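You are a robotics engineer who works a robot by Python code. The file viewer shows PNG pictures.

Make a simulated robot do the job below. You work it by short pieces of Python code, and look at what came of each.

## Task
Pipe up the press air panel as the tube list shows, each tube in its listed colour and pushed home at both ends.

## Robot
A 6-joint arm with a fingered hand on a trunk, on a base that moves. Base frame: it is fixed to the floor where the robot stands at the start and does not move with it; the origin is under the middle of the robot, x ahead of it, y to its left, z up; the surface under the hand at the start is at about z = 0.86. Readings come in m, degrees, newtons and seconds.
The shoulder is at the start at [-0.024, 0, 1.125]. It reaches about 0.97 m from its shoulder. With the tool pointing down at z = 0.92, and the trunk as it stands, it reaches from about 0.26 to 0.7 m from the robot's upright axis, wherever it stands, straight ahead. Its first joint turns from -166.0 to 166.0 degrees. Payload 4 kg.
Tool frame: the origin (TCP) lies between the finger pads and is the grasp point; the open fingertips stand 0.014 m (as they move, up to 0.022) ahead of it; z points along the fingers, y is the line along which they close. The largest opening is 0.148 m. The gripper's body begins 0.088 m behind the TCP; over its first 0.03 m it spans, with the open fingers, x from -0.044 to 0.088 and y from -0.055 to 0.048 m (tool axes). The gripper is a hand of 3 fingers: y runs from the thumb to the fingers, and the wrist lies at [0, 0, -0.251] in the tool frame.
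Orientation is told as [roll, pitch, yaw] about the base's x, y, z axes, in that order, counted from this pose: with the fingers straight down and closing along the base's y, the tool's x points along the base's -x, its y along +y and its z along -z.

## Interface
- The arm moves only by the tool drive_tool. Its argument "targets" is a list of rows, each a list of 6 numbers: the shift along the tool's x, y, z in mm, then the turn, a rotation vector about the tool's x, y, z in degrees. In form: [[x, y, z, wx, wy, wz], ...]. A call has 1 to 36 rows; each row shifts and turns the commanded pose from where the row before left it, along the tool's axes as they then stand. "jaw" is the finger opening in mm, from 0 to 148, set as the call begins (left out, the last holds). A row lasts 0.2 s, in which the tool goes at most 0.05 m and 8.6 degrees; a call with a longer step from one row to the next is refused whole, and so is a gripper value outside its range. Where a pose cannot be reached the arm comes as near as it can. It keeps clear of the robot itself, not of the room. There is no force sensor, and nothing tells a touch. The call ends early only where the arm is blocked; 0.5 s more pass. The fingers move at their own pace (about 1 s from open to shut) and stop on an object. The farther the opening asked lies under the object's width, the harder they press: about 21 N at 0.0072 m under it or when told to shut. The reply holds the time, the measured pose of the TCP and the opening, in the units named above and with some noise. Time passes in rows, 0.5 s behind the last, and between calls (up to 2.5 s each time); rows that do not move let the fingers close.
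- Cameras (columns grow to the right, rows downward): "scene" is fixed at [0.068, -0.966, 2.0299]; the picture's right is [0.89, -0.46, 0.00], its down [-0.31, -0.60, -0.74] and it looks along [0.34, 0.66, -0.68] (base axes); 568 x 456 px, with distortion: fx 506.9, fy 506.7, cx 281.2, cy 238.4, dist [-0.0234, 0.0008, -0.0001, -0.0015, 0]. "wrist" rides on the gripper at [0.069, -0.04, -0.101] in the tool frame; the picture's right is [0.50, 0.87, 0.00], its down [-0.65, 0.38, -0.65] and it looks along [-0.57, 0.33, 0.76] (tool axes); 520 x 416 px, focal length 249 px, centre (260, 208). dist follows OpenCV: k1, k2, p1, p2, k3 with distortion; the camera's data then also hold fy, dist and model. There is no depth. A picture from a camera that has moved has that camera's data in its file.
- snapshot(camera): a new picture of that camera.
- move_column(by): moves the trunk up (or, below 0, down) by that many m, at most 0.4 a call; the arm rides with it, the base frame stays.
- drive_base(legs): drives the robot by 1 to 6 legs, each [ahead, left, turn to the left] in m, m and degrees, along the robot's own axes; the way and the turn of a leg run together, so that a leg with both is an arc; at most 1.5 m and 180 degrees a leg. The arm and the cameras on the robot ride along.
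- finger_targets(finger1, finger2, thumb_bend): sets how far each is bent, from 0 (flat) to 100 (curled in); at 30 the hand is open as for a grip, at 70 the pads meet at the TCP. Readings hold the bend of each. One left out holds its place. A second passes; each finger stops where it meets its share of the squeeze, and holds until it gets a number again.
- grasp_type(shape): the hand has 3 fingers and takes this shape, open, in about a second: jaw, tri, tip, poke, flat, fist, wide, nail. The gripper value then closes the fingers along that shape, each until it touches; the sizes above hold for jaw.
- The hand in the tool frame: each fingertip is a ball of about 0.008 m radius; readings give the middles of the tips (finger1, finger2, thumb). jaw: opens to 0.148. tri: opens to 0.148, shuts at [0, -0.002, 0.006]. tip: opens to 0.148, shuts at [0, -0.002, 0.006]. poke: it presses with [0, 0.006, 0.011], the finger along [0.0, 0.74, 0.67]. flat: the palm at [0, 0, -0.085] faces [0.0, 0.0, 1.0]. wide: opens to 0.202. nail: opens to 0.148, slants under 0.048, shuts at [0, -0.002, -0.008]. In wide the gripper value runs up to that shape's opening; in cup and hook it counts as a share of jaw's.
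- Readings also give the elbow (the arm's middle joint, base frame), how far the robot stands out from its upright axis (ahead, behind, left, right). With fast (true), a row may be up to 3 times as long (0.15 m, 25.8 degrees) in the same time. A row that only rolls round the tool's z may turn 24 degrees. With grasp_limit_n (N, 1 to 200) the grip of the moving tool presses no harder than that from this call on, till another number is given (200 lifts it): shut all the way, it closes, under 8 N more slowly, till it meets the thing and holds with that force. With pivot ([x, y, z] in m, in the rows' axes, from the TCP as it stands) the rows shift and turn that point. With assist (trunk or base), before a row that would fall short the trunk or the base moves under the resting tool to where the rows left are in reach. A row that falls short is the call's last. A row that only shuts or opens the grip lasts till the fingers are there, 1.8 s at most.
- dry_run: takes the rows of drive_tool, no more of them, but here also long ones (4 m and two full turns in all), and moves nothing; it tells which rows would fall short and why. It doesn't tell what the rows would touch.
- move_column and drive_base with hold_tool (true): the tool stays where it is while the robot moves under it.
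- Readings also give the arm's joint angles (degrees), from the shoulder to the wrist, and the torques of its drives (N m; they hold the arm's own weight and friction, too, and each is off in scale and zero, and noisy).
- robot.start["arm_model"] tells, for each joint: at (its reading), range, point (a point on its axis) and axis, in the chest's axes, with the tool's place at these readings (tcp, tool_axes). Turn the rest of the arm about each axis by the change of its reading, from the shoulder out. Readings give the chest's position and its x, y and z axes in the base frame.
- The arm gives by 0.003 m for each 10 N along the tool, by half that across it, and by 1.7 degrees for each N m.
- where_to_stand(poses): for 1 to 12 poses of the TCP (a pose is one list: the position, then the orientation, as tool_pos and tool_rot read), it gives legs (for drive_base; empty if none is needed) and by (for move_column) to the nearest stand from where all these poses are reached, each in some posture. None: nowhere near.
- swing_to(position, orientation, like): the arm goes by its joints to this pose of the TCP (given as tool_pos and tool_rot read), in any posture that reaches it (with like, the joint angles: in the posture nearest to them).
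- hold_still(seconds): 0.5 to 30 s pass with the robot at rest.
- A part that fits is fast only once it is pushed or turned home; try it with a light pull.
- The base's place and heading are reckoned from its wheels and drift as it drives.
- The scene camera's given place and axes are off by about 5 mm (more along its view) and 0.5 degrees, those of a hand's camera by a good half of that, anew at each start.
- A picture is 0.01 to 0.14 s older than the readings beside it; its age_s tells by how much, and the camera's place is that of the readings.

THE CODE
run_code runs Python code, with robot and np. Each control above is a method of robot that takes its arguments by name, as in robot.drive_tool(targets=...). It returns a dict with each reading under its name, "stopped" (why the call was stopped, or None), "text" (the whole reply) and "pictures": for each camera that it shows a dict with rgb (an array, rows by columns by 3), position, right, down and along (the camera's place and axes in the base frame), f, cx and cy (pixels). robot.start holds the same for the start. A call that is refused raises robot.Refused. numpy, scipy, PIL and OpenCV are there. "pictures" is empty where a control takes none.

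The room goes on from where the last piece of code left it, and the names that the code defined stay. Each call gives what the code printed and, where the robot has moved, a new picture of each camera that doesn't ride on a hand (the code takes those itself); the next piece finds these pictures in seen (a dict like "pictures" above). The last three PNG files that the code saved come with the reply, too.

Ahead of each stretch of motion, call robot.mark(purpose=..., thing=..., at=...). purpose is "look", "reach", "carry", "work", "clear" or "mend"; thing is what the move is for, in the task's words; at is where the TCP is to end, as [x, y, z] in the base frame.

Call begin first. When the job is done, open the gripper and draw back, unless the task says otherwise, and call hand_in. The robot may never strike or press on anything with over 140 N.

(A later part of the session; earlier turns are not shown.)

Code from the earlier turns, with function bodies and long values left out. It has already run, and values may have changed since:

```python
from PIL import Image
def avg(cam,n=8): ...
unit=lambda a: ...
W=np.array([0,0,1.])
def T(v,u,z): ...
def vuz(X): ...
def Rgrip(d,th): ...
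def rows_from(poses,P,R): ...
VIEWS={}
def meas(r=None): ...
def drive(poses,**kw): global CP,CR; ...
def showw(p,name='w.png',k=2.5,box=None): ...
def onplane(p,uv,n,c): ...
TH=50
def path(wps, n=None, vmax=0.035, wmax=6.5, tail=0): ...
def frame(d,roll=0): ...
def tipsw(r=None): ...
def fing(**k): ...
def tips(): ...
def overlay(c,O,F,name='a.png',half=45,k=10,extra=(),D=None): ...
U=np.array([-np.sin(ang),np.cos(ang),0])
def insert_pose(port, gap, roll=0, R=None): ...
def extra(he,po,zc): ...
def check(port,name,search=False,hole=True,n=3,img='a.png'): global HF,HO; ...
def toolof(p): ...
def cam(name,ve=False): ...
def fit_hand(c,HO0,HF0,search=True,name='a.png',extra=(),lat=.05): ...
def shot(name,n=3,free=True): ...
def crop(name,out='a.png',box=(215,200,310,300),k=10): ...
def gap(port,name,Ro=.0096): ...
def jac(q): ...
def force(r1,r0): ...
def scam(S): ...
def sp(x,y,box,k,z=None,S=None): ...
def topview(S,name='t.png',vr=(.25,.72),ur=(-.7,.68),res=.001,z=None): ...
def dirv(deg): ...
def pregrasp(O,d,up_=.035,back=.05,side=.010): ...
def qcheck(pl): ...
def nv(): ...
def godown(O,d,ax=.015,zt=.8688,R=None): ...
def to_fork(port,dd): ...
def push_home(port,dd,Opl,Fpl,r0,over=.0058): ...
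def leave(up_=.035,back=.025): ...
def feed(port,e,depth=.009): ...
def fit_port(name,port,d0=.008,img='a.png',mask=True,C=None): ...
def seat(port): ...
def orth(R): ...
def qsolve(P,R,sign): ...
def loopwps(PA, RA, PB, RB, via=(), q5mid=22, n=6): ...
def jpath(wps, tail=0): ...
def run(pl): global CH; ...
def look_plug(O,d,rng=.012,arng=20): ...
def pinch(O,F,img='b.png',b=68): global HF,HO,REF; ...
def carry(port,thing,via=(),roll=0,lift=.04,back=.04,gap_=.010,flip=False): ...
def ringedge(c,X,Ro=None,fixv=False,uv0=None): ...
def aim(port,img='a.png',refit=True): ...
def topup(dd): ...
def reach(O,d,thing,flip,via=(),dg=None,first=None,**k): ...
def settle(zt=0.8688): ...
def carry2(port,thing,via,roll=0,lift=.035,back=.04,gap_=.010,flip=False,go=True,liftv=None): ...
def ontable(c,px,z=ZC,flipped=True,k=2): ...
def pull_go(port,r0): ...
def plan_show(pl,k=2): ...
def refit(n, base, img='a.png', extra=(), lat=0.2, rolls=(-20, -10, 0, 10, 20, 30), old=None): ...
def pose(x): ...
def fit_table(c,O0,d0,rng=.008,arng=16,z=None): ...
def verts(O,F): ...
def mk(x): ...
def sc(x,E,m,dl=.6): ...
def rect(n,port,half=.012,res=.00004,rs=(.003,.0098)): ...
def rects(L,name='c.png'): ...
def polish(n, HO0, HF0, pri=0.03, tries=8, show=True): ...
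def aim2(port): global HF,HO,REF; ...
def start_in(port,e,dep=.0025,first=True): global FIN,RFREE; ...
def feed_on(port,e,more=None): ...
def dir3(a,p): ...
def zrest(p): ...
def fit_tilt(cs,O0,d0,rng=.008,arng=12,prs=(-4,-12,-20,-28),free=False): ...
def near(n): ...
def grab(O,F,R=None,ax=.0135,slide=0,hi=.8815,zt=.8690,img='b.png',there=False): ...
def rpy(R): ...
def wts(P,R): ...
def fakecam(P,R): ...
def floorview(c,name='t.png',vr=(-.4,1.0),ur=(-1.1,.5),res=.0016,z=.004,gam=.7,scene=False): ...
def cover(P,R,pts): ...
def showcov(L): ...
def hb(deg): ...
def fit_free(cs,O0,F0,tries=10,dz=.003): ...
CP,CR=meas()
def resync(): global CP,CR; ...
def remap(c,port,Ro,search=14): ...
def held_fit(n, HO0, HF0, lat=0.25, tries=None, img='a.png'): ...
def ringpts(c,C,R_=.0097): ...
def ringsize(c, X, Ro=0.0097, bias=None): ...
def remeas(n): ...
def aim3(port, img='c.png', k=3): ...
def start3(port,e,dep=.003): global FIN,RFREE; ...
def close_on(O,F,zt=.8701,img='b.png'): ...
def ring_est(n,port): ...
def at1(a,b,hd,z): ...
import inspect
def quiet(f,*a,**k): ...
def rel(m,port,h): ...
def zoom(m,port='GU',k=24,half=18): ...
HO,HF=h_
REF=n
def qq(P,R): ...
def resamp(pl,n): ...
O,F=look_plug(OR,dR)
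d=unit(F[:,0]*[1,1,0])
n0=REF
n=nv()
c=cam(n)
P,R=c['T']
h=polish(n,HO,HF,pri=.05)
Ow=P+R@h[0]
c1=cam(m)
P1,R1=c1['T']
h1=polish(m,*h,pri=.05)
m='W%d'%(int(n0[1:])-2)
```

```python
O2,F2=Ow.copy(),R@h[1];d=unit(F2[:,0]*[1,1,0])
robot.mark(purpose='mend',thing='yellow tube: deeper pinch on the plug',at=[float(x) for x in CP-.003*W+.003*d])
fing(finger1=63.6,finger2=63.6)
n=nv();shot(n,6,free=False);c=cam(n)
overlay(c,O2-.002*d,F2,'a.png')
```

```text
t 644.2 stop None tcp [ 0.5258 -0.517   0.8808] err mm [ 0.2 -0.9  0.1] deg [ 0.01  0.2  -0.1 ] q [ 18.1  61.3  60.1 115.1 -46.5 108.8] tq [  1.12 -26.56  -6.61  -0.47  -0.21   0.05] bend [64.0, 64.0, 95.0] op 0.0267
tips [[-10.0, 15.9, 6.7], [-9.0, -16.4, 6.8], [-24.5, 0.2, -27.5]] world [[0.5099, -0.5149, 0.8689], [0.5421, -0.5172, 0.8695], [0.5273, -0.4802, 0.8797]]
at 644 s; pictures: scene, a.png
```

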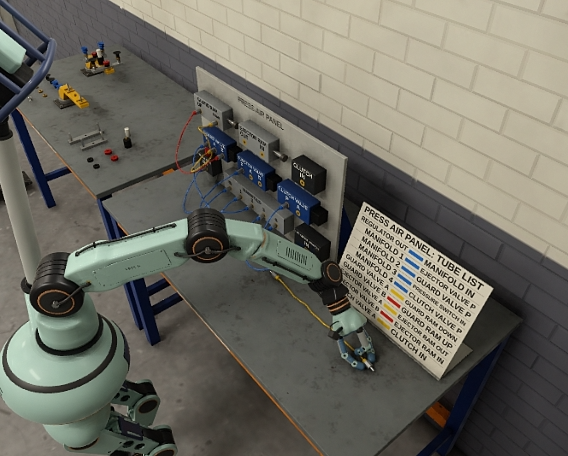

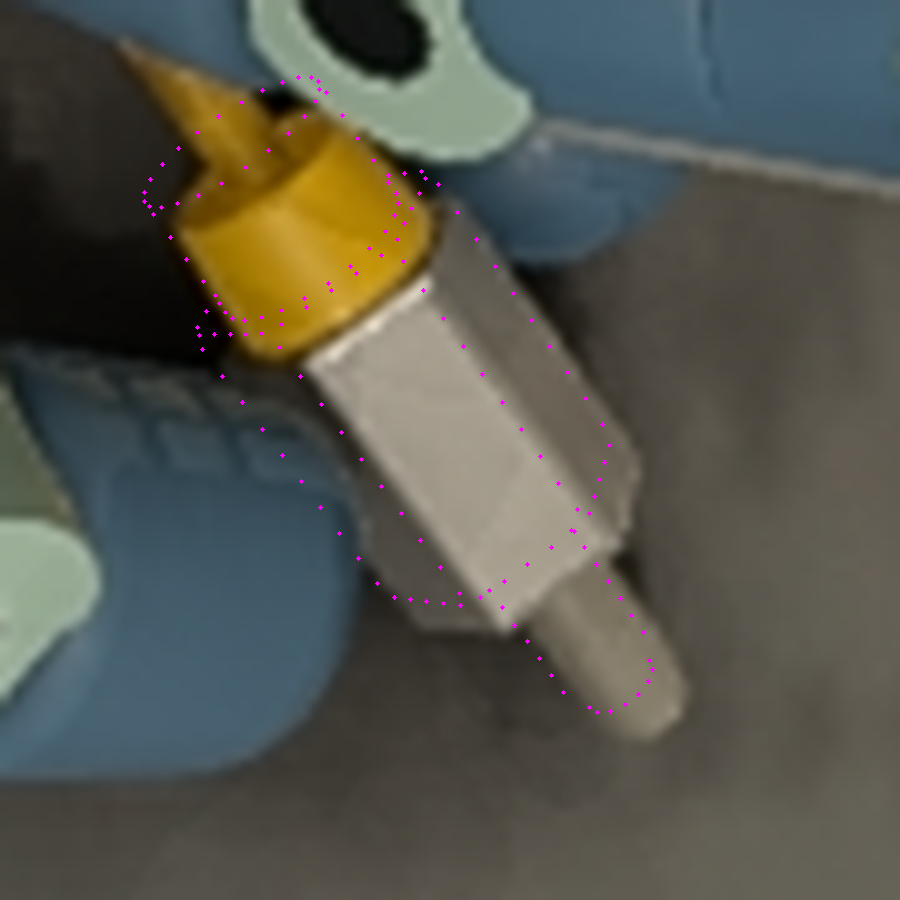

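```python
O3,F3=fit_free(c,O2,F2);overlay(c,O3,F3,'a.png')
print('tips rel',np.round((tipsw()[:2]-O3)@frame(unit(F3[:,0]*[1,1,0]))*1000,1).tolist())
ks=[k for k in VIEWS if k[1:].isdigit() and int(k[1:])>=276];print([(k,round(VIEWS[k]['r']['time'])) for k in ks])
fit_free(cam(ks[0]),O,F);
```

```text
7.23 [ 0.5245 -0.5341  0.8676] centre z 0.8675 dir -96.0 pitch 0.5
7.23 [ 0.5244 -0.534   0.8677] centre z 0.8676 dir -96.0 pitch 0.5
7.23 [ 0.5245 -0.5341  0.8677] centre z 0.8676 dir -96.0 pitch 0.6
7.22 [ 0.5245 -0.5341  0.8676] centre z 0.8675 dir -96.0 pitch 0.4
7.22 [ 0.5244 -0.534   0.8678] centre z 0.8677 dir -95.9 pitch 0.3
tips rel [[-17.5, -16.5, 1.3], [-18.6, 15.8, 1.9]]
[('W276', 636), ('W277', 640), ('W278', 643), ('W279', 643), ('W280', 644)]
7.52 [ 0.5254 -0.5262  0.8672] centre z 0.8672 dir -92.8 pitch 0.2
7.52 [ 0.5251 -0.5258  0.8678] centre z 0.8678 dir -92.7 pitch -0.1
7.51 [ 0.5251 -0.5258  0.8677] centre z 0.8677 dir -92.7 pitch -0.1
7.51 [ 0.5252 -0.5261  0.8675] centre z 0.8675 dir -92.8 pitch 0.1
7.50 [ 0.5248 -0.5254  0.8683] centre z 0.8683 dir -92.6 pitch -0.3
at 644 s; pictures: a.png
```

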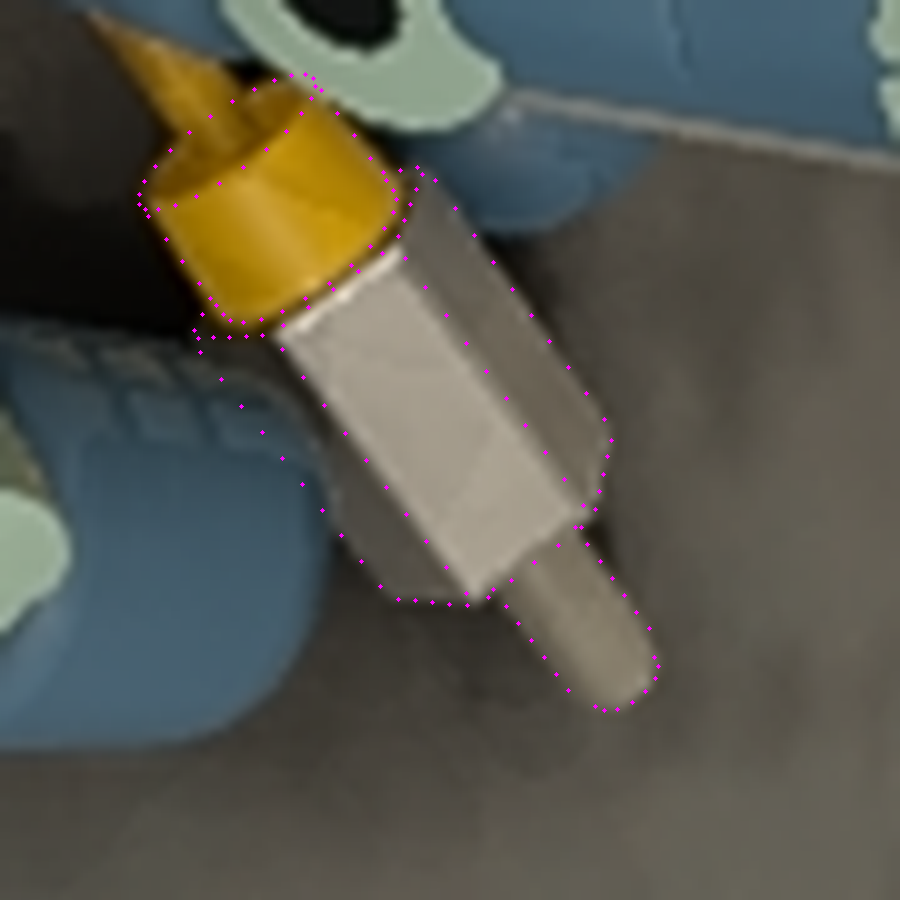

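```python
d=unit(F3[:,0]*[1,1,0]);R3=Rgrip(d,TH);P,R=meas();mid=tipsw()[:2].mean(0);loc=R.T@(mid-P)
tgt=O3-.0128*d;tgt[2]=mid[2]-.0016;Pg=tgt-R3@loc+(CP-P)*[0,0,1];print(np.round(vuz(Pg-CP)*1000,1))
drive(path([(Pg,R3,2.2)]));tips();print('tips rel',np.round((tipsw()[:2]-O3)@frame(d)*1000,1).tolist())
n=nv();shot(n,4,free=False);c=cam(n);O4,F4=fit_free(c,O3,F3,tries=6);overlay(c,O4,F4,'a.png');print('tips rel',np.round((tipsw()[:2]-O4)@frame(d)*1000,1).tolist())
```

```text
[-0.1 -6.1 -1.6]
t 645.3 stop None tcp [ 0.5251 -0.5232  0.8791] err mm [-0.4 -1.   0. ] deg [0.02 0.2  0.05] q [ 18.2  63.6  55.  118.3 -49.9 106.8] tq [  0.87 -25.07  -6.07  -0.26   0.02   0.09] bend [63.0, 63.0, 96.0] op 0.0257
tips [[-9.6, 18.0, 6.0], [-10.8, -17.4, 6.2], [-24.5, 0.2, -27.5]] world [[0.5074, -0.5198, 0.868], [0.5426, -0.5229, 0.8668], [0.5288, -0.4866, 0.878]]
tips rel [[-12.4, -18.5, 0.4], [-13.1, 16.9, -0.8]]
6.82 [ 0.524  -0.5335  0.8669] centre z 0.8669 dir -95.8 pitch 0.1
6.82 [ 0.524  -0.5335  0.8669] centre z 0.8669 dir -95.9 pitch 0.1
6.81 [ 0.5242 -0.5337  0.8666] centre z 0.8666 dir -96.0 pitch 0.3
6.81 [ 0.5239 -0.5334  0.8671] centre z 0.8671 dir -95.8 pitch -0.1
6.77 [ 0.5245 -0.5341  0.8661] centre z 0.8659 dir -96.2 pitch 0.9
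tips rel [[-11.9, -18.0, 1.0], [-12.6, 17.4, -0.2]]
at 645 s; pictures: scene, a.png
```

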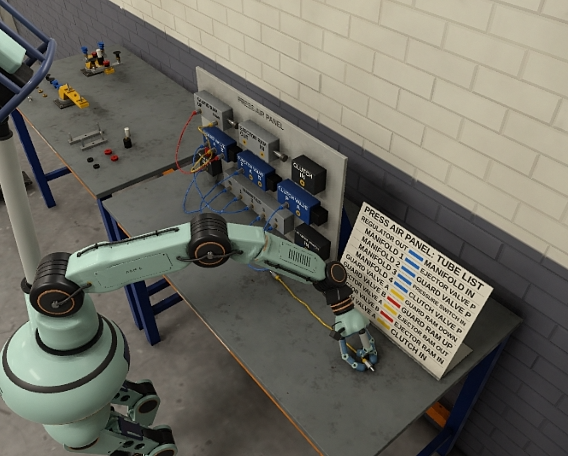

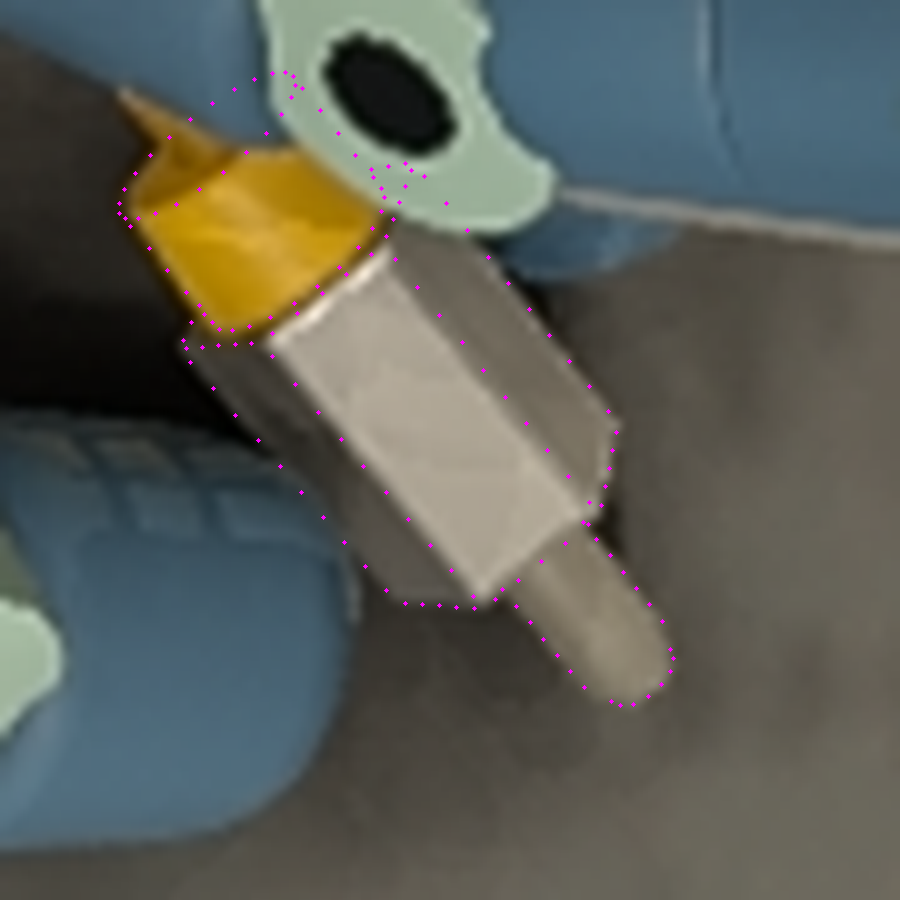

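```python
close_on(O4,F4,zt=.8690)
```

```text
t 646.2 stop None tcp [ 0.5247 -0.5221  0.8789] err mm [-0.8  0.2 -0.2] deg [0.02 0.2  0.15] q [ 18.1  63.7  55.1 118.3 -49.9 106.8] tq [  1.46 -25.79  -6.81  -0.54  -0.2    0.03] bend [65.0, 65.0, 95.0] op 0.0267
tips [[-5.9, 14.8, 6.6], [-6.9, -14.2, 7.6], [-24.5, 0.2, -27.5]] world [[0.5098, -0.5218, 0.8702], [0.5386, -0.5249, 0.8687], [0.5282, -0.4855, 0.8778]]
tips z 0.8695 need -0.5 sink -1.5
t 647.1 stop None tcp [ 0.5244 -0.5233  0.877 ] err mm [-1.1 -1.  -0.6] deg [0.01 0.1  0.15] q [ 18.1  63.9  55.  118.1 -49.8 107. ] tq [  1.22 -24.8   -5.79  -0.32  -0.07   0.09] bend [65.0, 66.0, 94.0] op 0.0274
settled [[-9.0, -15.5, 1.3], [-8.5, 11.8, 0.5]]
t 648.0 stop None tcp [ 0.5239 -0.5235  0.8775] err mm [-1.6 -1.2 -0.1] deg [0.12 0.19 0.05] q [ 18.1  63.8  55.  118.1 -49.9 107. ] tq [  0.36 -24.46  -5.26  -0.08   0.29   0.1 ] bend [66.0, 66.0, 96.0] op 0.0268
tips [[-5.9, 12.8, 7.9], [-6.2, -12.5, 7.5], [-24.5, 0.2, -27.5]] world [[0.5109, -0.5244, 0.8679], [0.5361, -0.5265, 0.8679], [0.5275, -0.4868, 0.8765]]
tip distance 25.3
held: score 7.75 pitch up 0.2 yaw left 1.5 roll 1.4; pinch in plug frame [-13.1   0.1   1.7] tip(tool) [10.  -0.5 29.3] spread [0.2, 0.5, 0.5, 0.8]
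at 648 s; pictures: scene, b.png
```

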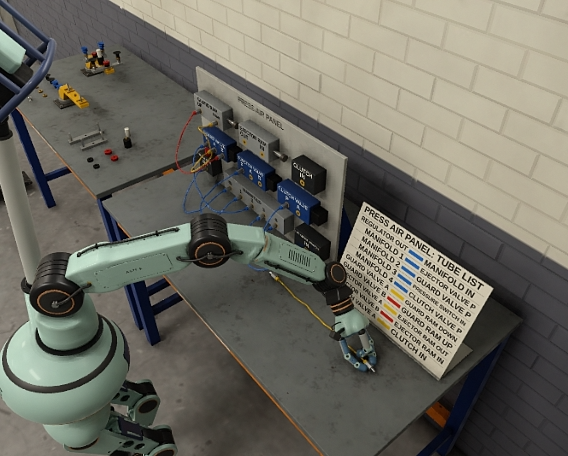

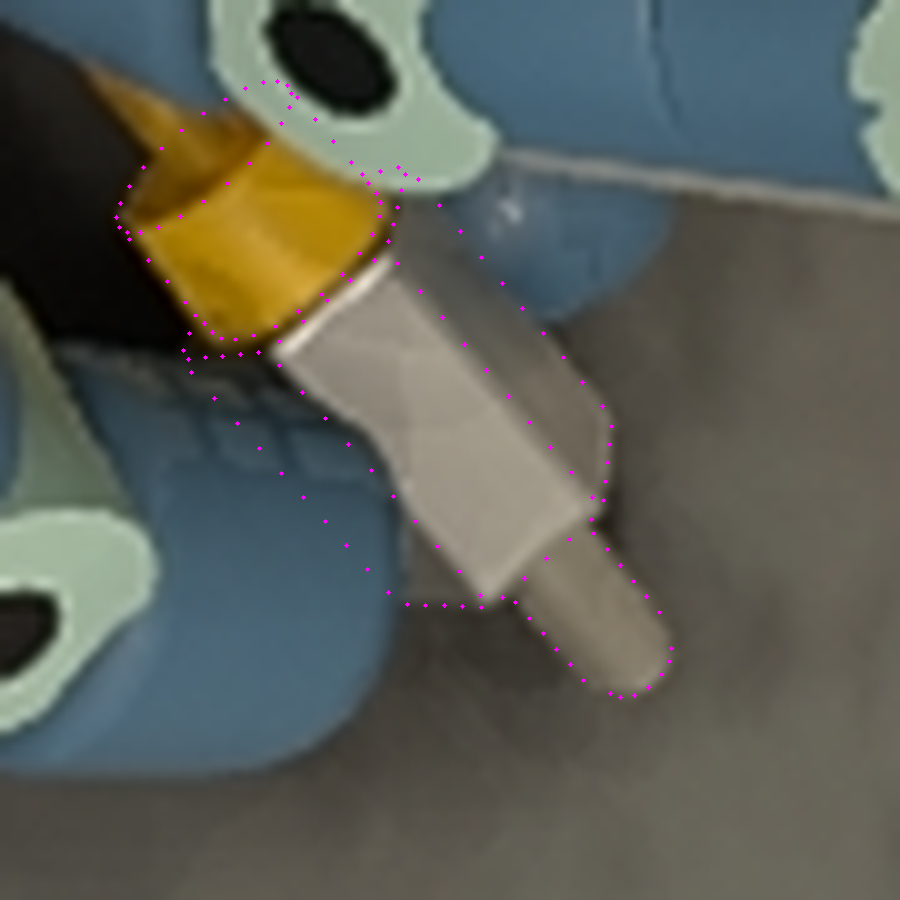

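```python
Pg,Rg=insert_pose('EA',.012,-5)
wp=[(CP+.025*W-.003*U,CR,2.2,1),(T(.45,-.565,.99),Rgrip(dirv(-95),TH),4,1),(T(.365,-.50,1.12),Rgrip(dirv(-75),TH),4,1)]
pl,QQ=jpath(wp);plan_show(pl,2);print(np.round(QQ[::2]))
robot.mark(purpose='carry',thing='yellow tube to EJECTOR VALVE A',at=[float(x) for x in Pg])
r=run(pl)
n=nv();shot(n,3);c=cam(n);tips();h=polish(n,HO,HF,tries=4);showw(VIEWS[n],'b.png',2)
S=avg('scene',3);topview(S)
```

```text
rows 14 q min [ 18.  15.  55. 111. -50.  92.] max [ 32.  63. 106. 119. -22. 107.] end [ 32.  15. 106. 111. -22.  92.] pitch [40. 40. 40. 41. 41.]
[ 0.525 -0.523  0.883] wrist [ 0.546 -0.332  1.044] cam [ 0.462 -0.464  0.979] dir -96 pitch 0
[ 0.524 -0.526  0.899] wrist [ 0.544 -0.334  1.061] cam [ 0.461 -0.467  0.995] dir -96 pitch 0
[ 0.5   -0.539  0.933] wrist [ 0.52  -0.348  1.095] cam [ 0.437 -0.481  1.029] dir -96 pitch 0
[ 0.463 -0.558  0.975] wrist [ 0.481 -0.367  1.137] cam [ 0.399 -0.5    1.071] dir -95 pitch 0
[ 0.428 -0.548  1.023] wrist [ 0.429 -0.359  1.188] cam [ 0.36  -0.499  1.121] dir -90 pitch -1
[ 0.397 -0.525  1.071] wrist [ 0.374 -0.338  1.236] cam [ 0.324 -0.485  1.168] dir -82 pitch -1
[ 0.373 -0.506  1.107] wrist [ 0.331 -0.32   1.27 ] cam [ 0.295 -0.473  1.204] dir -77 pitch -1
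[ 0.365 -0.5    1.12 ] wrist [ 0.315 -0.314  1.281] cam [ 0.285 -0.468  1.216] dir -75 pitch 0
[[ 18.  63.  55. 118. -50. 107.]
 [ 18.  62.  56. 119. -50. 105.]
 [ 21.  56.  62. 119. -48. 104.]
 [ 24.  49.  70. 118. -45. 103.]
 [ 27.  38.  83. 116. -38. 100.]
 [ 29.  26.  95. 114. -30.  96.]
 [ 31.  18. 103. 112. -24.  93.]]
t 651.2 stop None tcp [ 0.3667 -0.5014  1.1194] err mm [ 1.7 -1.4 -0.6] deg [ 0.12 -0.07 -0.09] q [ 32.2  15.5 105.1 112.  -22.2  90.9] tq [  0.78 -16.37  -7.52  -0.2   -0.02   0.04] bend [65.0, 65.0, 95.0] op 0.0262
tips [[-9.2, 12.7, 9.1], [-8.3, -13.7, 8.4], [-24.5, 0.2, -27.5]] world [[0.3547, -0.5057, 1.1065], [0.3802, -0.499, 1.1077], [0.357, -0.4659, 1.1184]]
 5.78 pitch 0.5 yaw -1.1 [-13.6  -0.4   2. ] [ 7.6 -0.4 30.9]
 5.67 pitch 0.4 yaw -1.3 [-13.6  -0.4   1.8] [ 7.6 -0.2 30.8]
 5.46 pitch -2.5 yaw 0.8 [-12.8   1.1  -0.3] [ 7.7  0.3 29.6]
 5.35 pitch -1.2 yaw 0.1 [-14.3  -0.5   2.2] [ 7.1 -1.  32. ]
at 652 s; pictures: scene, b.png, t.png
```

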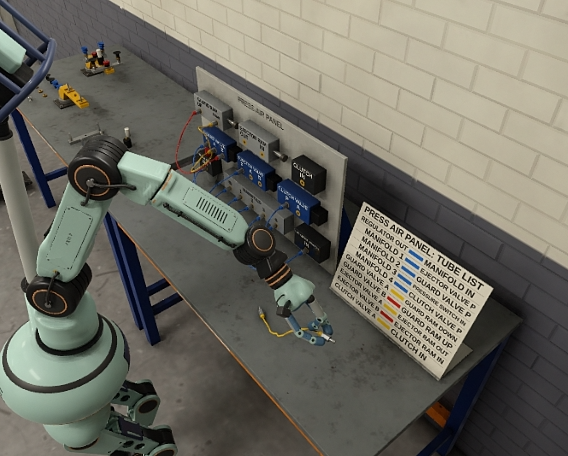

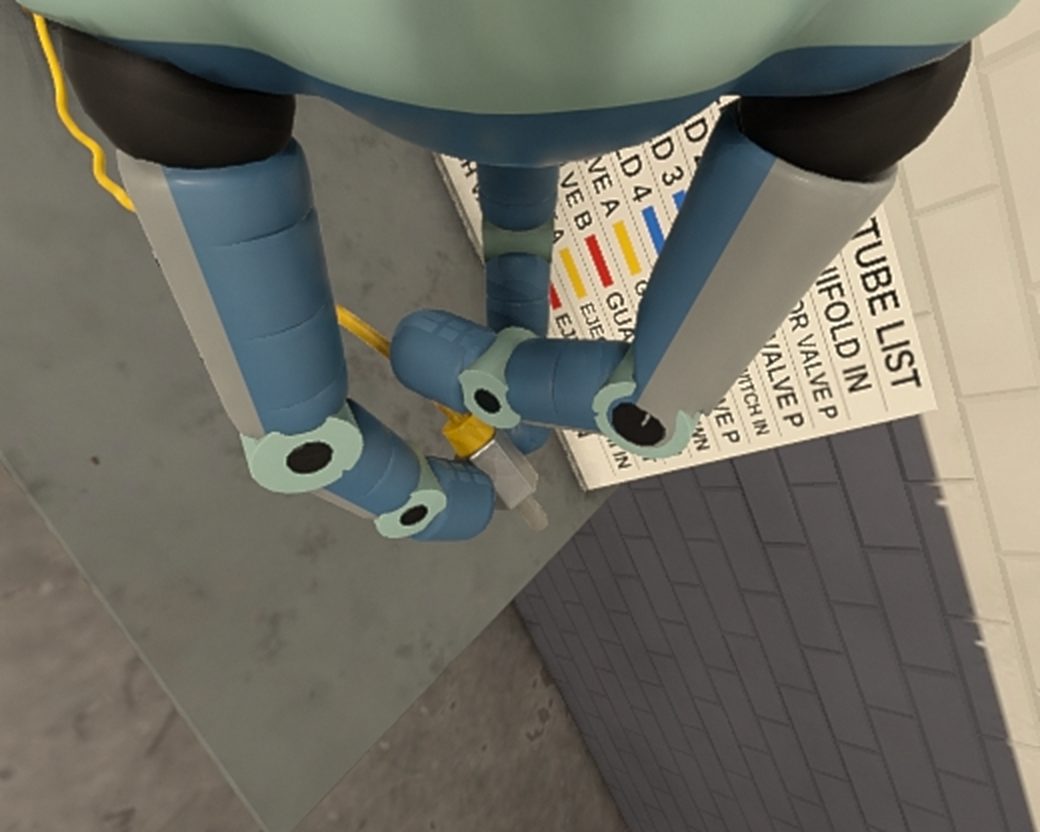

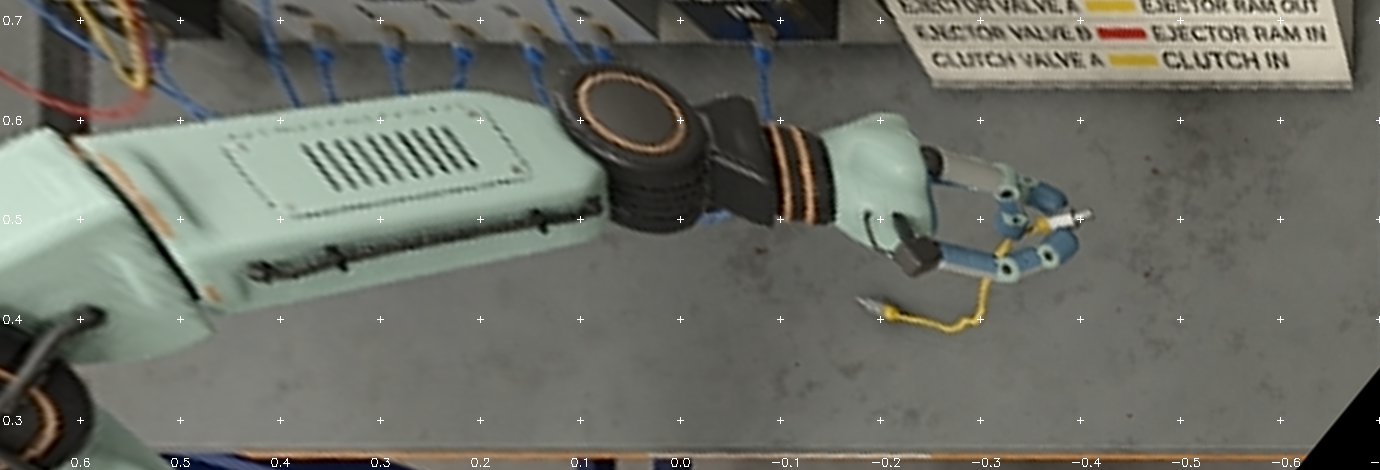

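```python
last=None
for k,p in VIEWS.items():
    if 'raw' not in p: continue
    P,R=p['raw']
    if P[2]<.886:
        a=vuz(R@Rgrip([1,0,0],TH).T@[1,0,0]);x=vuz(P)
        if last is None or np.linalg.norm(x-last)>.03: print(k,round(p['r']['time']),np.round(x,3),round(np.degrees(np.arctan2(a[1],a[0]))),np.round(p['r']['joint angles']))
        last=x
# the tube's present shape, from the scene picture
Image.fromarray(np.clip(S['rgb'],0,255).astype(np.uint8)[260:380,230:370]).resize((1120,960),Image.BICUBIC).save('a.png')
```

```text
W35 73 [0.424 0.551 0.88 ] 34 [ -68.   50.    0.   98. -132.   29.  -36.]
W47 97 [0.414 0.063 0.882] -81 [-43.  43.   0. 108. -58.  65. -22.]
W56 119 [0.353 0.457 0.88 ] 100 [ -44.   44.    0.  106.  -94.  -40. -147.]
W65 144 [0.358 0.184 0.88 ] 89 [ -10.   35.    0.  128. -100.  -50. -167.]
W78 177 [ 0.382 -0.133  0.879] -107 [-17.  40.   0. 111. -56.  62. -21.]
W90 208 [0.575 0.413 0.88 ] 45 [ -42.   48.    0.   95.  -25.  -19. -169.]
W101 230 [0.517 0.136 0.883] 96 [  -6.   49.    0.   88. -125.  -64. -140.]
W113 263 [ 0.569 -0.261  0.883] -89 [ -5.  52.   0.  80. -67.  56. -50.]
W136 295 [ 0.498 -0.219  0.878] 90 [  26.   64.    0.   55. -140.  -92. -142.]
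W149 321 [ 0.452 -0.307  0.879] -100 [  2.  45.   0.  98. -70.  54. -37.]
W160 344 [ 0.373 -0.172  0.881] 101 [  28.   50.    0.   88. -148.  -82. -160.]
W172 377 [0.481 0.076 0.88 ] -90 [-39.  51.   0.  87. -50.  74. -31.]
W183 403 [ 0.403 -0.096  0.88 ] 93 [  22.   46.    0.   98. -137.  -72. -157.]
W199 434 [0.366 0.046 0.879] -102 [-40.  44.   0. 107. -44.  70. -16.]
W204 463 [ 0.382 -0.444  0.881] -60 [  30.   38.    0.  120. -159.   34.   -2.]
W212 510 [-0.002 -0.552  0.686] -53 [-10.  13.   0. 111.  -4.  42. 160.]
W213 516 [-0.23  -0.447  0.046] -50 [ 15. 105.   0.  57.  -5.   8. 136.]
W214 518 [-0.222 -0.455  0.017] -51 [ 14. 113.   0.  43.  -4.  14. 136.]
W221 548 [0.373 0.066 0.885] 84 [-21.  24.   0. 123.  -6.  26. 110.]
W238 581 [0.501 0.059 0.884] -30 [-33.  37.   0. 124.  62. -47. 163.]
W243 599 [0.321 0.354 0.883] 85 [-36.  36.   0. 129. 113.  42.   9.]
W277 640 [ 0.527 -0.512  0.88 ] -93 [ 18.  61.   0.  61. 115. -46. 109.]
at 652 s; pictures: a.png
```

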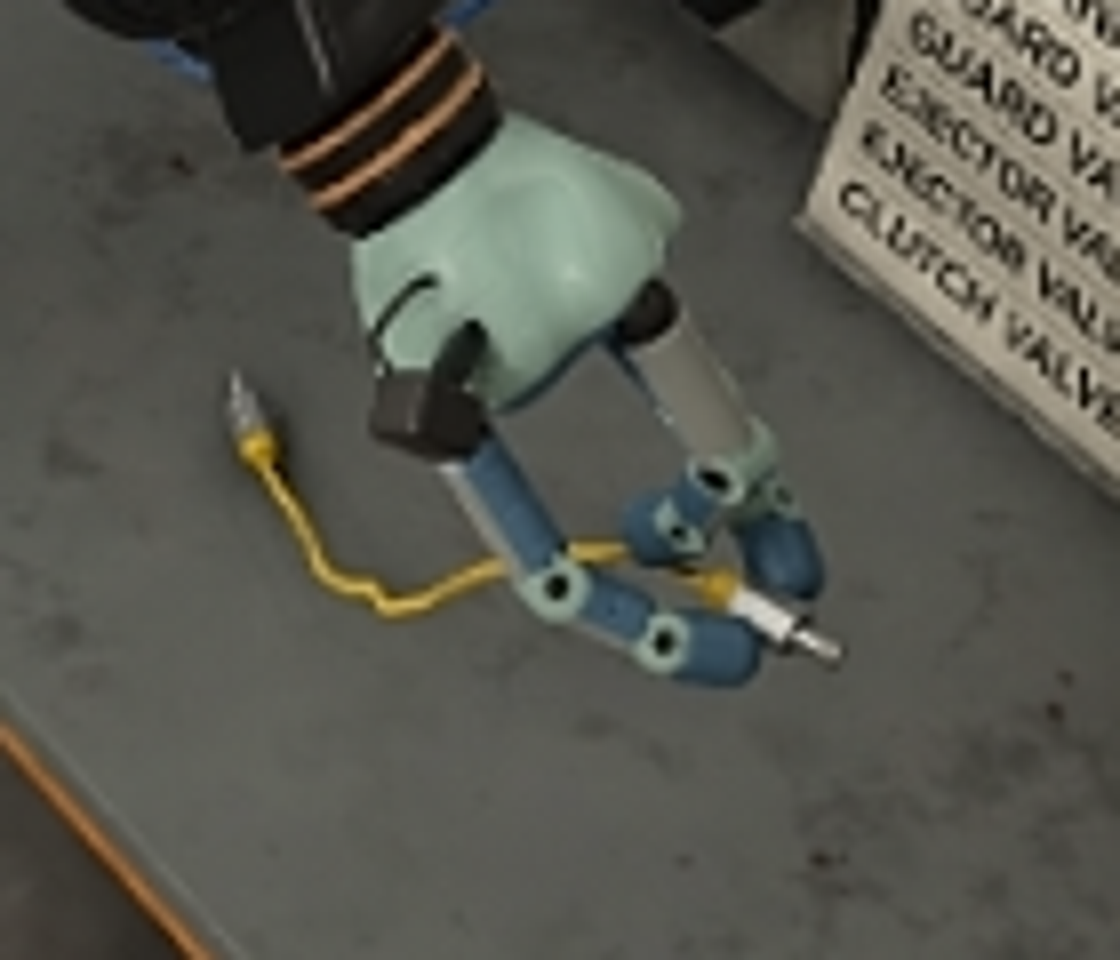

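```python
HO,HF=h
for v,u,z,hd in((.47,-.40,1.13,-25),(.47,-.22,1.135,30),(.42,0,1.12,60),(.39,.2,1.08,70),(.39,.29,1.06,60)): print(v,u,z,hd,qq(T(v,u,z),Rgrip(dirv(hd),TH)))
wp=[(T(.46,-.41,1.13),Rgrip(dirv(-25),TH),3,0),(T(.47,-.22,1.135),Rgrip(dirv(25),TH),3,0),(T(.42,.02,1.12),Rgrip(dirv(55),TH),3,0)]
pl,QQ=jpath(wp);plan_show(pl,2);print(np.round(QQ[::2]));print(robot.dry_run(targets=rows_from(pl[:36],CP,CR))['text'])
```

```text
0.47 -0.4 1.13 -25 [[35, 13, 107, 77, 19, 93], [35, 13, 107, -103, -19, -87]]
0.47 -0.22 1.135 30 [[34, 13, 106, 65, 60, 67], [34, 13, 106, -115, -60, -113]]
0.42 0 1.12 60 [[15, 4, 121, 62, 63, 56], [15, 4, 121, -118, -63, -124]]
0.39 0.2 1.08 70 [[-15, 4, 130, 75, 45, 53], [-15, 4, 130, -105, -45, -127]]
0.39 0.29 1.06 60 [[-33, 6, 133, 104, 26, 44], [-33, 6, 133, -76, -26, -136]]
rows 28 q min [ 11.   1. 107.  66. -20.  58.] max [ 36.  14. 125. 109.  57.  91.] end [ 11.   1. 125.  66.  57.  58.] pitch [40. 39. 39. 40. 41. 41. 40. 41. 40. 40.]
[ 0.37  -0.495  1.121] wrist [ 0.311 -0.311  1.281] cam [ 0.289 -0.467  1.216] dir -72 pitch 0
[ 0.384 -0.482  1.122] wrist [ 0.301 -0.306  1.281] cam [ 0.299 -0.463  1.217] dir -65 pitch 1
[ 0.401 -0.466  1.124] wrist [ 0.291 -0.304  1.281] cam [ 0.314 -0.46   1.218] dir -56 pitch 1
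[ 0.421 -0.447  1.126] wrist [ 0.284 -0.308  1.283] cam [ 0.334 -0.457  1.22 ] dir -46 pitch 1
[ 0.442 -0.427  1.128] wrist [ 0.282 -0.317  1.287] cam [ 0.36  -0.454  1.223] dir -34 pitch 1
[ 0.46  -0.398  1.13 ] wrist [ 0.283 -0.325  1.293] cam [ 0.387 -0.442  1.226] dir -22 pitch 0
[ 0.463 -0.35   1.132] wrist [ 0.277 -0.316  1.297] cam [ 0.402 -0.409  1.229] dir -10 pitch -1
[ 0.466 -0.302  1.133] wrist [ 0.278 -0.309  1.299] cam [ 0.42  -0.372  1.23 ] dir 3 pitch -1
[ 0.468 -0.253  1.134] wrist [ 0.285 -0.304  1.298] cam [ 0.438 -0.333  1.231] dir 16 pitch -1
[ 0.466 -0.201  1.134] wrist [ 0.295 -0.287  1.296] cam [ 0.451 -0.286  1.229] dir 27 pitch 0
[ 0.453 -0.139  1.13 ] wrist [ 0.295 -0.245  1.293] cam [ 0.449 -0.225  1.226] dir 34 pitch -1
[ 0.441 -0.083  1.126] wrist [ 0.297 -0.207  1.29 ] cam [ 0.448 -0.169  1.222] dir 40 pitch -1
[ 0.431 -0.034  1.123] wrist [ 0.301 -0.175  1.286] cam [ 0.447 -0.119  1.219] dir 47 pitch 0
[0.423 0.005 1.121] wrist [ 0.307 -0.148  1.283] cam [ 0.447 -0.078  1.217] dir 53 pitch 0
[0.42 0.02 1.12] wrist [ 0.31  -0.138  1.281] cam [ 0.447 -0.062  1.216] dir 55 pitch 0
[[ 32.  14. 107. 109. -20.  91.]
 [ 33.  13. 109. 104. -13.  91.]
 [ 34.  12. 111.  98.  -6.  91.]
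 [ 35.  12. 111.  92.   3.  91.]
 [ 36.  12. 110.  84.  13.  91.]
 [ 36.  12. 108.  77.  23.  90.]
 [ 36.  11. 110.  74.  32.  84.]
 [ 36.  10. 111.  72.  41.  78.]
 [ 34.  10. 110.  69.  49.  73.]
 [ 32.   9. 111.  67.  55.  68.]
 [ 27.   6. 117.  67.  56.  65.]
 [ 22.   3. 121.  67.  57.  63.]
 [ 18.   2. 123.  66.  57.  61.]
 [ 13.   1. 125.  66.  57.  59.]]
every row is in reach
fingertips at the last pose, as now bent (base frame): [[0.419, 0.102, 1.108], [0.394, 0.113, 1.109], [0.392, 0.072, 1.119]]
at 652 s; pictures: scene
```

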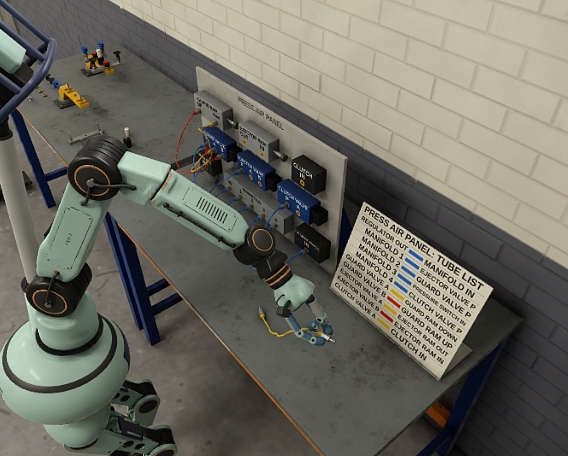

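```python
pl,QQ=jpath(wp[:1]+[(T(.475,-.26,1.135),Rgrip(dirv(15),TH),3,0)])
r=run(pl)
n=nv();shot(n,3);c=cam(n);tips();h=polish(n,HO,HF,tries=4);showw(VIEWS[n],'b.png',2)
S=avg('scene',3);topview(S)
```

```text
rows 18 q min [ 32.  11. 107.  70. -19.  72.] max [ 36.  14. 111. 109.  49.  91.] end [ 34.  11. 109.  70.  49.  72.] pitch [40. 39. 39. 40. 41. 41.]
t 656.3 stop None tcp [ 0.4749 -0.2607  1.1345] err mm [-0.1 -0.7 -0.5] deg [-0.07 -0.12 -0.29] q [ 34.4  11.1 109.4  71.   49.1  72. ] tq [  1.39 -14.55  -7.25   0.75   0.45   0.1 ] bend [65.0, 65.0, 95.0] op 0.026
tips [[-9.7, 11.8, 7.6], [-8.3, -13.7, 8.4], [-24.5, 0.2, -27.5]] world [[0.4775, -0.2722, 1.1222], [0.4725, -0.2472, 1.1227], [0.4394, -0.2702, 1.1333]]
 6.98 pitch 2.6 yaw -2.5 [-14.9  -0.5   3.1] [ 8.2 -0.2 31.2]
 6.98 pitch 2.3 yaw -2.3 [-14.7  -0.3   2.7] [ 8.2 -0.1 30.9]
 6.96 pitch 2.2 yaw -2.3 [-14.7  -0.3   2.7] [ 8.2 -0.1 30.9]
 6.92 pitch 1.9 yaw -2.0 [-14.4   0.1   2. ] [ 8.3  0.2 30.3]
at 658 s; pictures: scene, b.png, t.png
```

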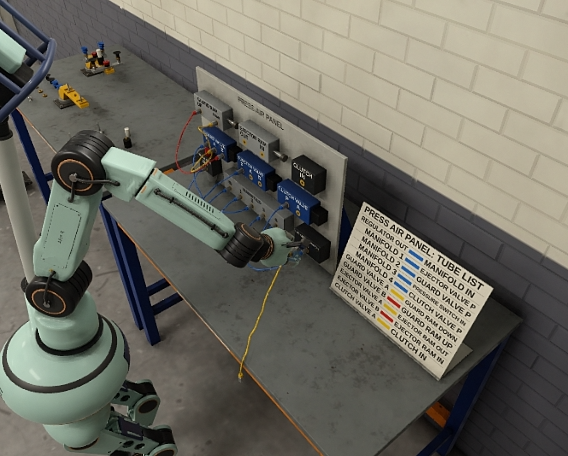

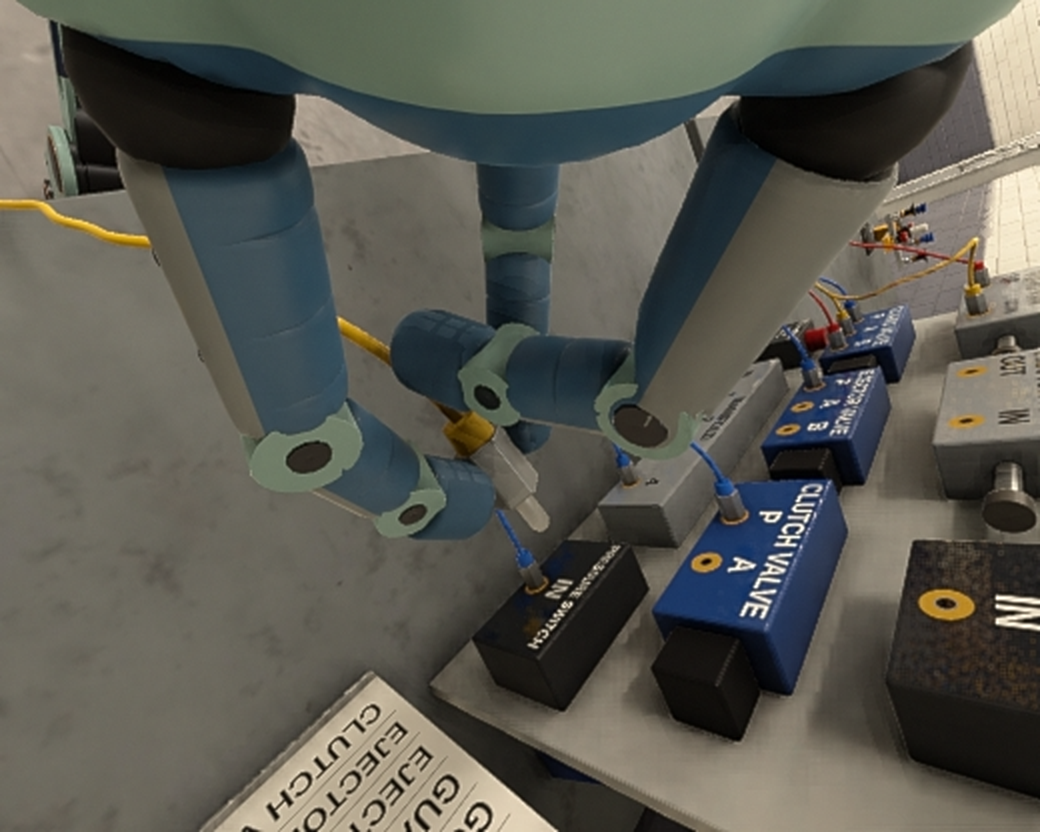

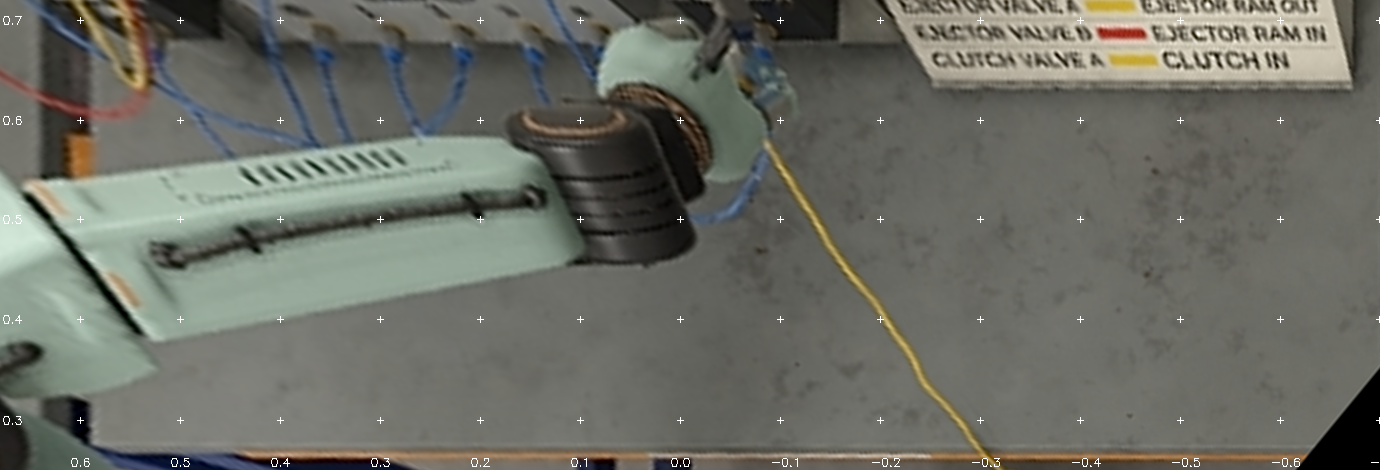

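```python
S=avg('scene',6)
Image.fromarray(np.clip(S['rgb'],0,255).astype(np.uint8)[240:410,190:330]).resize((980,1190),Image.BICUBIC).save('a.png')
cs=scam(S)
for px in((241,382),(240,372),(243,360)):
    for z in(.80,.83,.865,.9):
        print(px,z,np.round(vuz(onplane(cs,np.array(px,float),W,z)),3),end=' | ')
    print()
```

```text
(241, 382) 0.8 [ 0.253 -0.314  0.8  ] | (241, 382) 0.83 [ 0.244 -0.329  0.83 ] | (241, 382) 0.865 [ 0.232 -0.348  0.865] | (241, 382) 0.9 [ 0.221 -0.367  0.9  ] | 
(240, 372) 0.8 [ 0.27  -0.286  0.8  ] | (240, 372) 0.83 [ 0.26  -0.303  0.83 ] | (240, 372) 0.865 [ 0.248 -0.322  0.865] | (240, 372) 0.9 [ 0.236 -0.341  0.9  ] | 
(243, 360) 0.8 [ 0.299 -0.26   0.8  ] | (243, 360) 0.83 [ 0.289 -0.277  0.83 ] | (243, 360) 0.865 [ 0.276 -0.297  0.865] | (243, 360) 0.9 [ 0.264 -0.317  0.9  ] |
at 660 s; pictures: a.png
```

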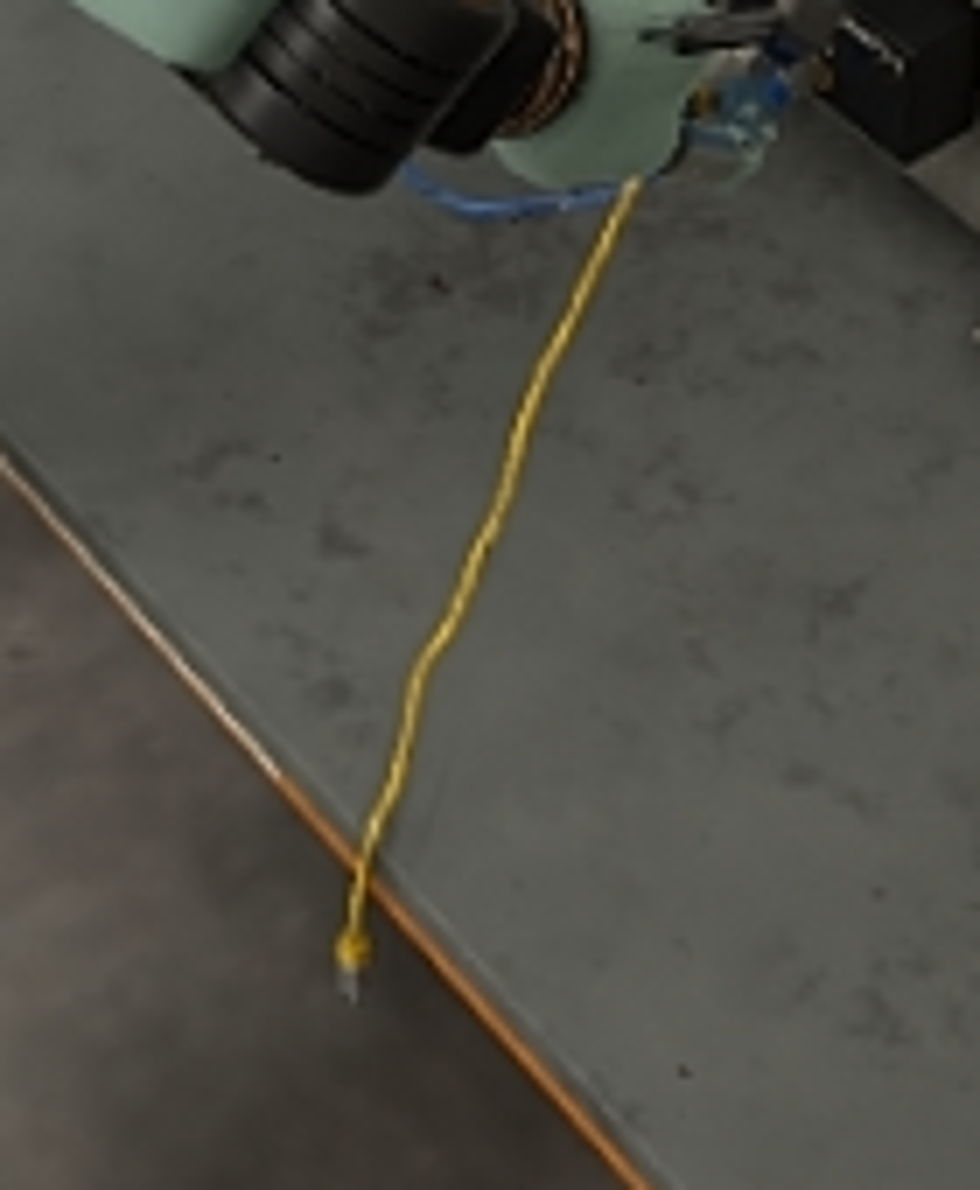

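```python
HO,HF=h
wp=[(T(.485,-.245,1.205),Rgrip(dirv(20),TH),3.5,0),(T(.49,-.15,1.225),Rgrip(dirv(42),TH),3.5,0),(T(.475,.0,1.225),Rgrip(dirv(65),TH),4,0),(T(.47,.14,1.215),Rgrip(dirv(72),TH),4.5,0)]
pl,QQ=jpath(wp);plan_show(pl,2);print(np.round(QQ[::2]))
r=run(pl)
n=nv();shot(n,3);c=cam(n);tips();h=polish(n,HO,HF,tries=4);showw(VIEWS[n],'b.png',2)
S=avg('scene',3);topview(S)
```

```text
rows 19 q min [-6.  4. 97. 54. 51. 74.] max [ 34.  11. 108.  69.  75.  82.] end [ -6.   4. 103.  54.  65.  78.] pitch [40. 40. 40. 40. 40. 40. 40.]
[ 0.476 -0.258  1.145] wrist [ 0.291 -0.31   1.305] cam [ 0.445 -0.339  1.24 ] dir 16 pitch 0
[ 0.48  -0.252  1.171] wrist [ 0.296 -0.311  1.331] cam [ 0.451 -0.334  1.266] dir 18 pitch 0
[ 0.485 -0.24   1.201] wrist [ 0.305 -0.309  1.362] cam [ 0.461 -0.323  1.296] dir 21 pitch 0
[ 0.488 -0.195  1.216] wrist [ 0.323 -0.295  1.377] cam [ 0.479 -0.281  1.311] dir 31 pitch 0
[ 0.488 -0.136  1.225] wrist [ 0.35  -0.269  1.386] cam [ 0.499 -0.222  1.32 ] dir 44 pitch 0
[ 0.481 -0.064  1.225] wrist [ 0.371 -0.221  1.387] cam [ 0.508 -0.147  1.32 ] dir 55 pitch 0
[0.475 0.004 1.224] wrist [ 0.392 -0.17   1.386] cam [ 0.515 -0.073  1.32 ] dir 64 pitch 0
[0.473 0.06  1.221] wrist [ 0.401 -0.118  1.382] cam [ 0.518 -0.014  1.316] dir 68 pitch 0
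[0.471 0.107 1.217] wrist [ 0.407 -0.074  1.379] cam [0.519 0.035 1.313] dir 70 pitch 0
[0.47  0.14  1.215] wrist [ 0.411 -0.043  1.376] cam [0.52  0.07  1.311] dir 72 pitch 0
[0.47  0.14  1.215] wrist [ 0.411 -0.043  1.376] cam [0.52  0.07  1.311] dir 72 pitch 0
[[ 34.  11. 108.  69.  51.  74.]
 [ 34.   9. 105.  66.  54.  78.]
 [ 34.   8. 101.  62.  58.  82.]
 [ 31.   8.  99.  59.  64.  81.]
 [ 26.   8.  97.  57.  71.  78.]
 [ 19.   7.  98.  55.  73.  75.]
 [ 11.   6.  99.  54.  75.  74.]
 [  4.   5. 101.  54.  71.  75.]
 [ -2.   4. 102.  54.  68.  77.]
 [ -6.   4. 103.  54.  65.  78.]]
t 664.1 stop None tcp [0.4691 0.14   1.215 ] err mm [-0.9  0.   0. ] deg [-0.25  0.19  0.11] q [ -6.5   4.4 102.5  54.3  65.1  78.2] tq [  0.02 -12.97  -7.28   0.96   0.36   0.03] bend [65.0, 65.0, 96.0] op 0.0256
tips [[-9.7, 11.8, 7.6], [-8.3, -13.7, 8.4], [-24.5, 0.2, -27.5]] world [[0.4802, 0.1359, 1.2027], [0.4564, 0.1452, 1.2033], [0.458, 0.1049, 1.2141]]
 6.66 pitch 2.8 yaw -2.3 [-14.7  -0.3   2.7] [ 8.4 -0.1 30.8]
 6.65 pitch 2.7 yaw -2.3 [-14.6  -0.1   2.4] [ 8.5  0.1 30.5]
 6.59 pitch 2.3 yaw -1.5 [-15.5  -0.7   3.7] [ 8.  -0.9 32.1]
 6.44 pitch 1.5 yaw -1.3 [-15.2  -0.2   2.8] [ 8.1 -0.5 31.6]
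at 665 s; pictures: scene, b.png, t.png
```

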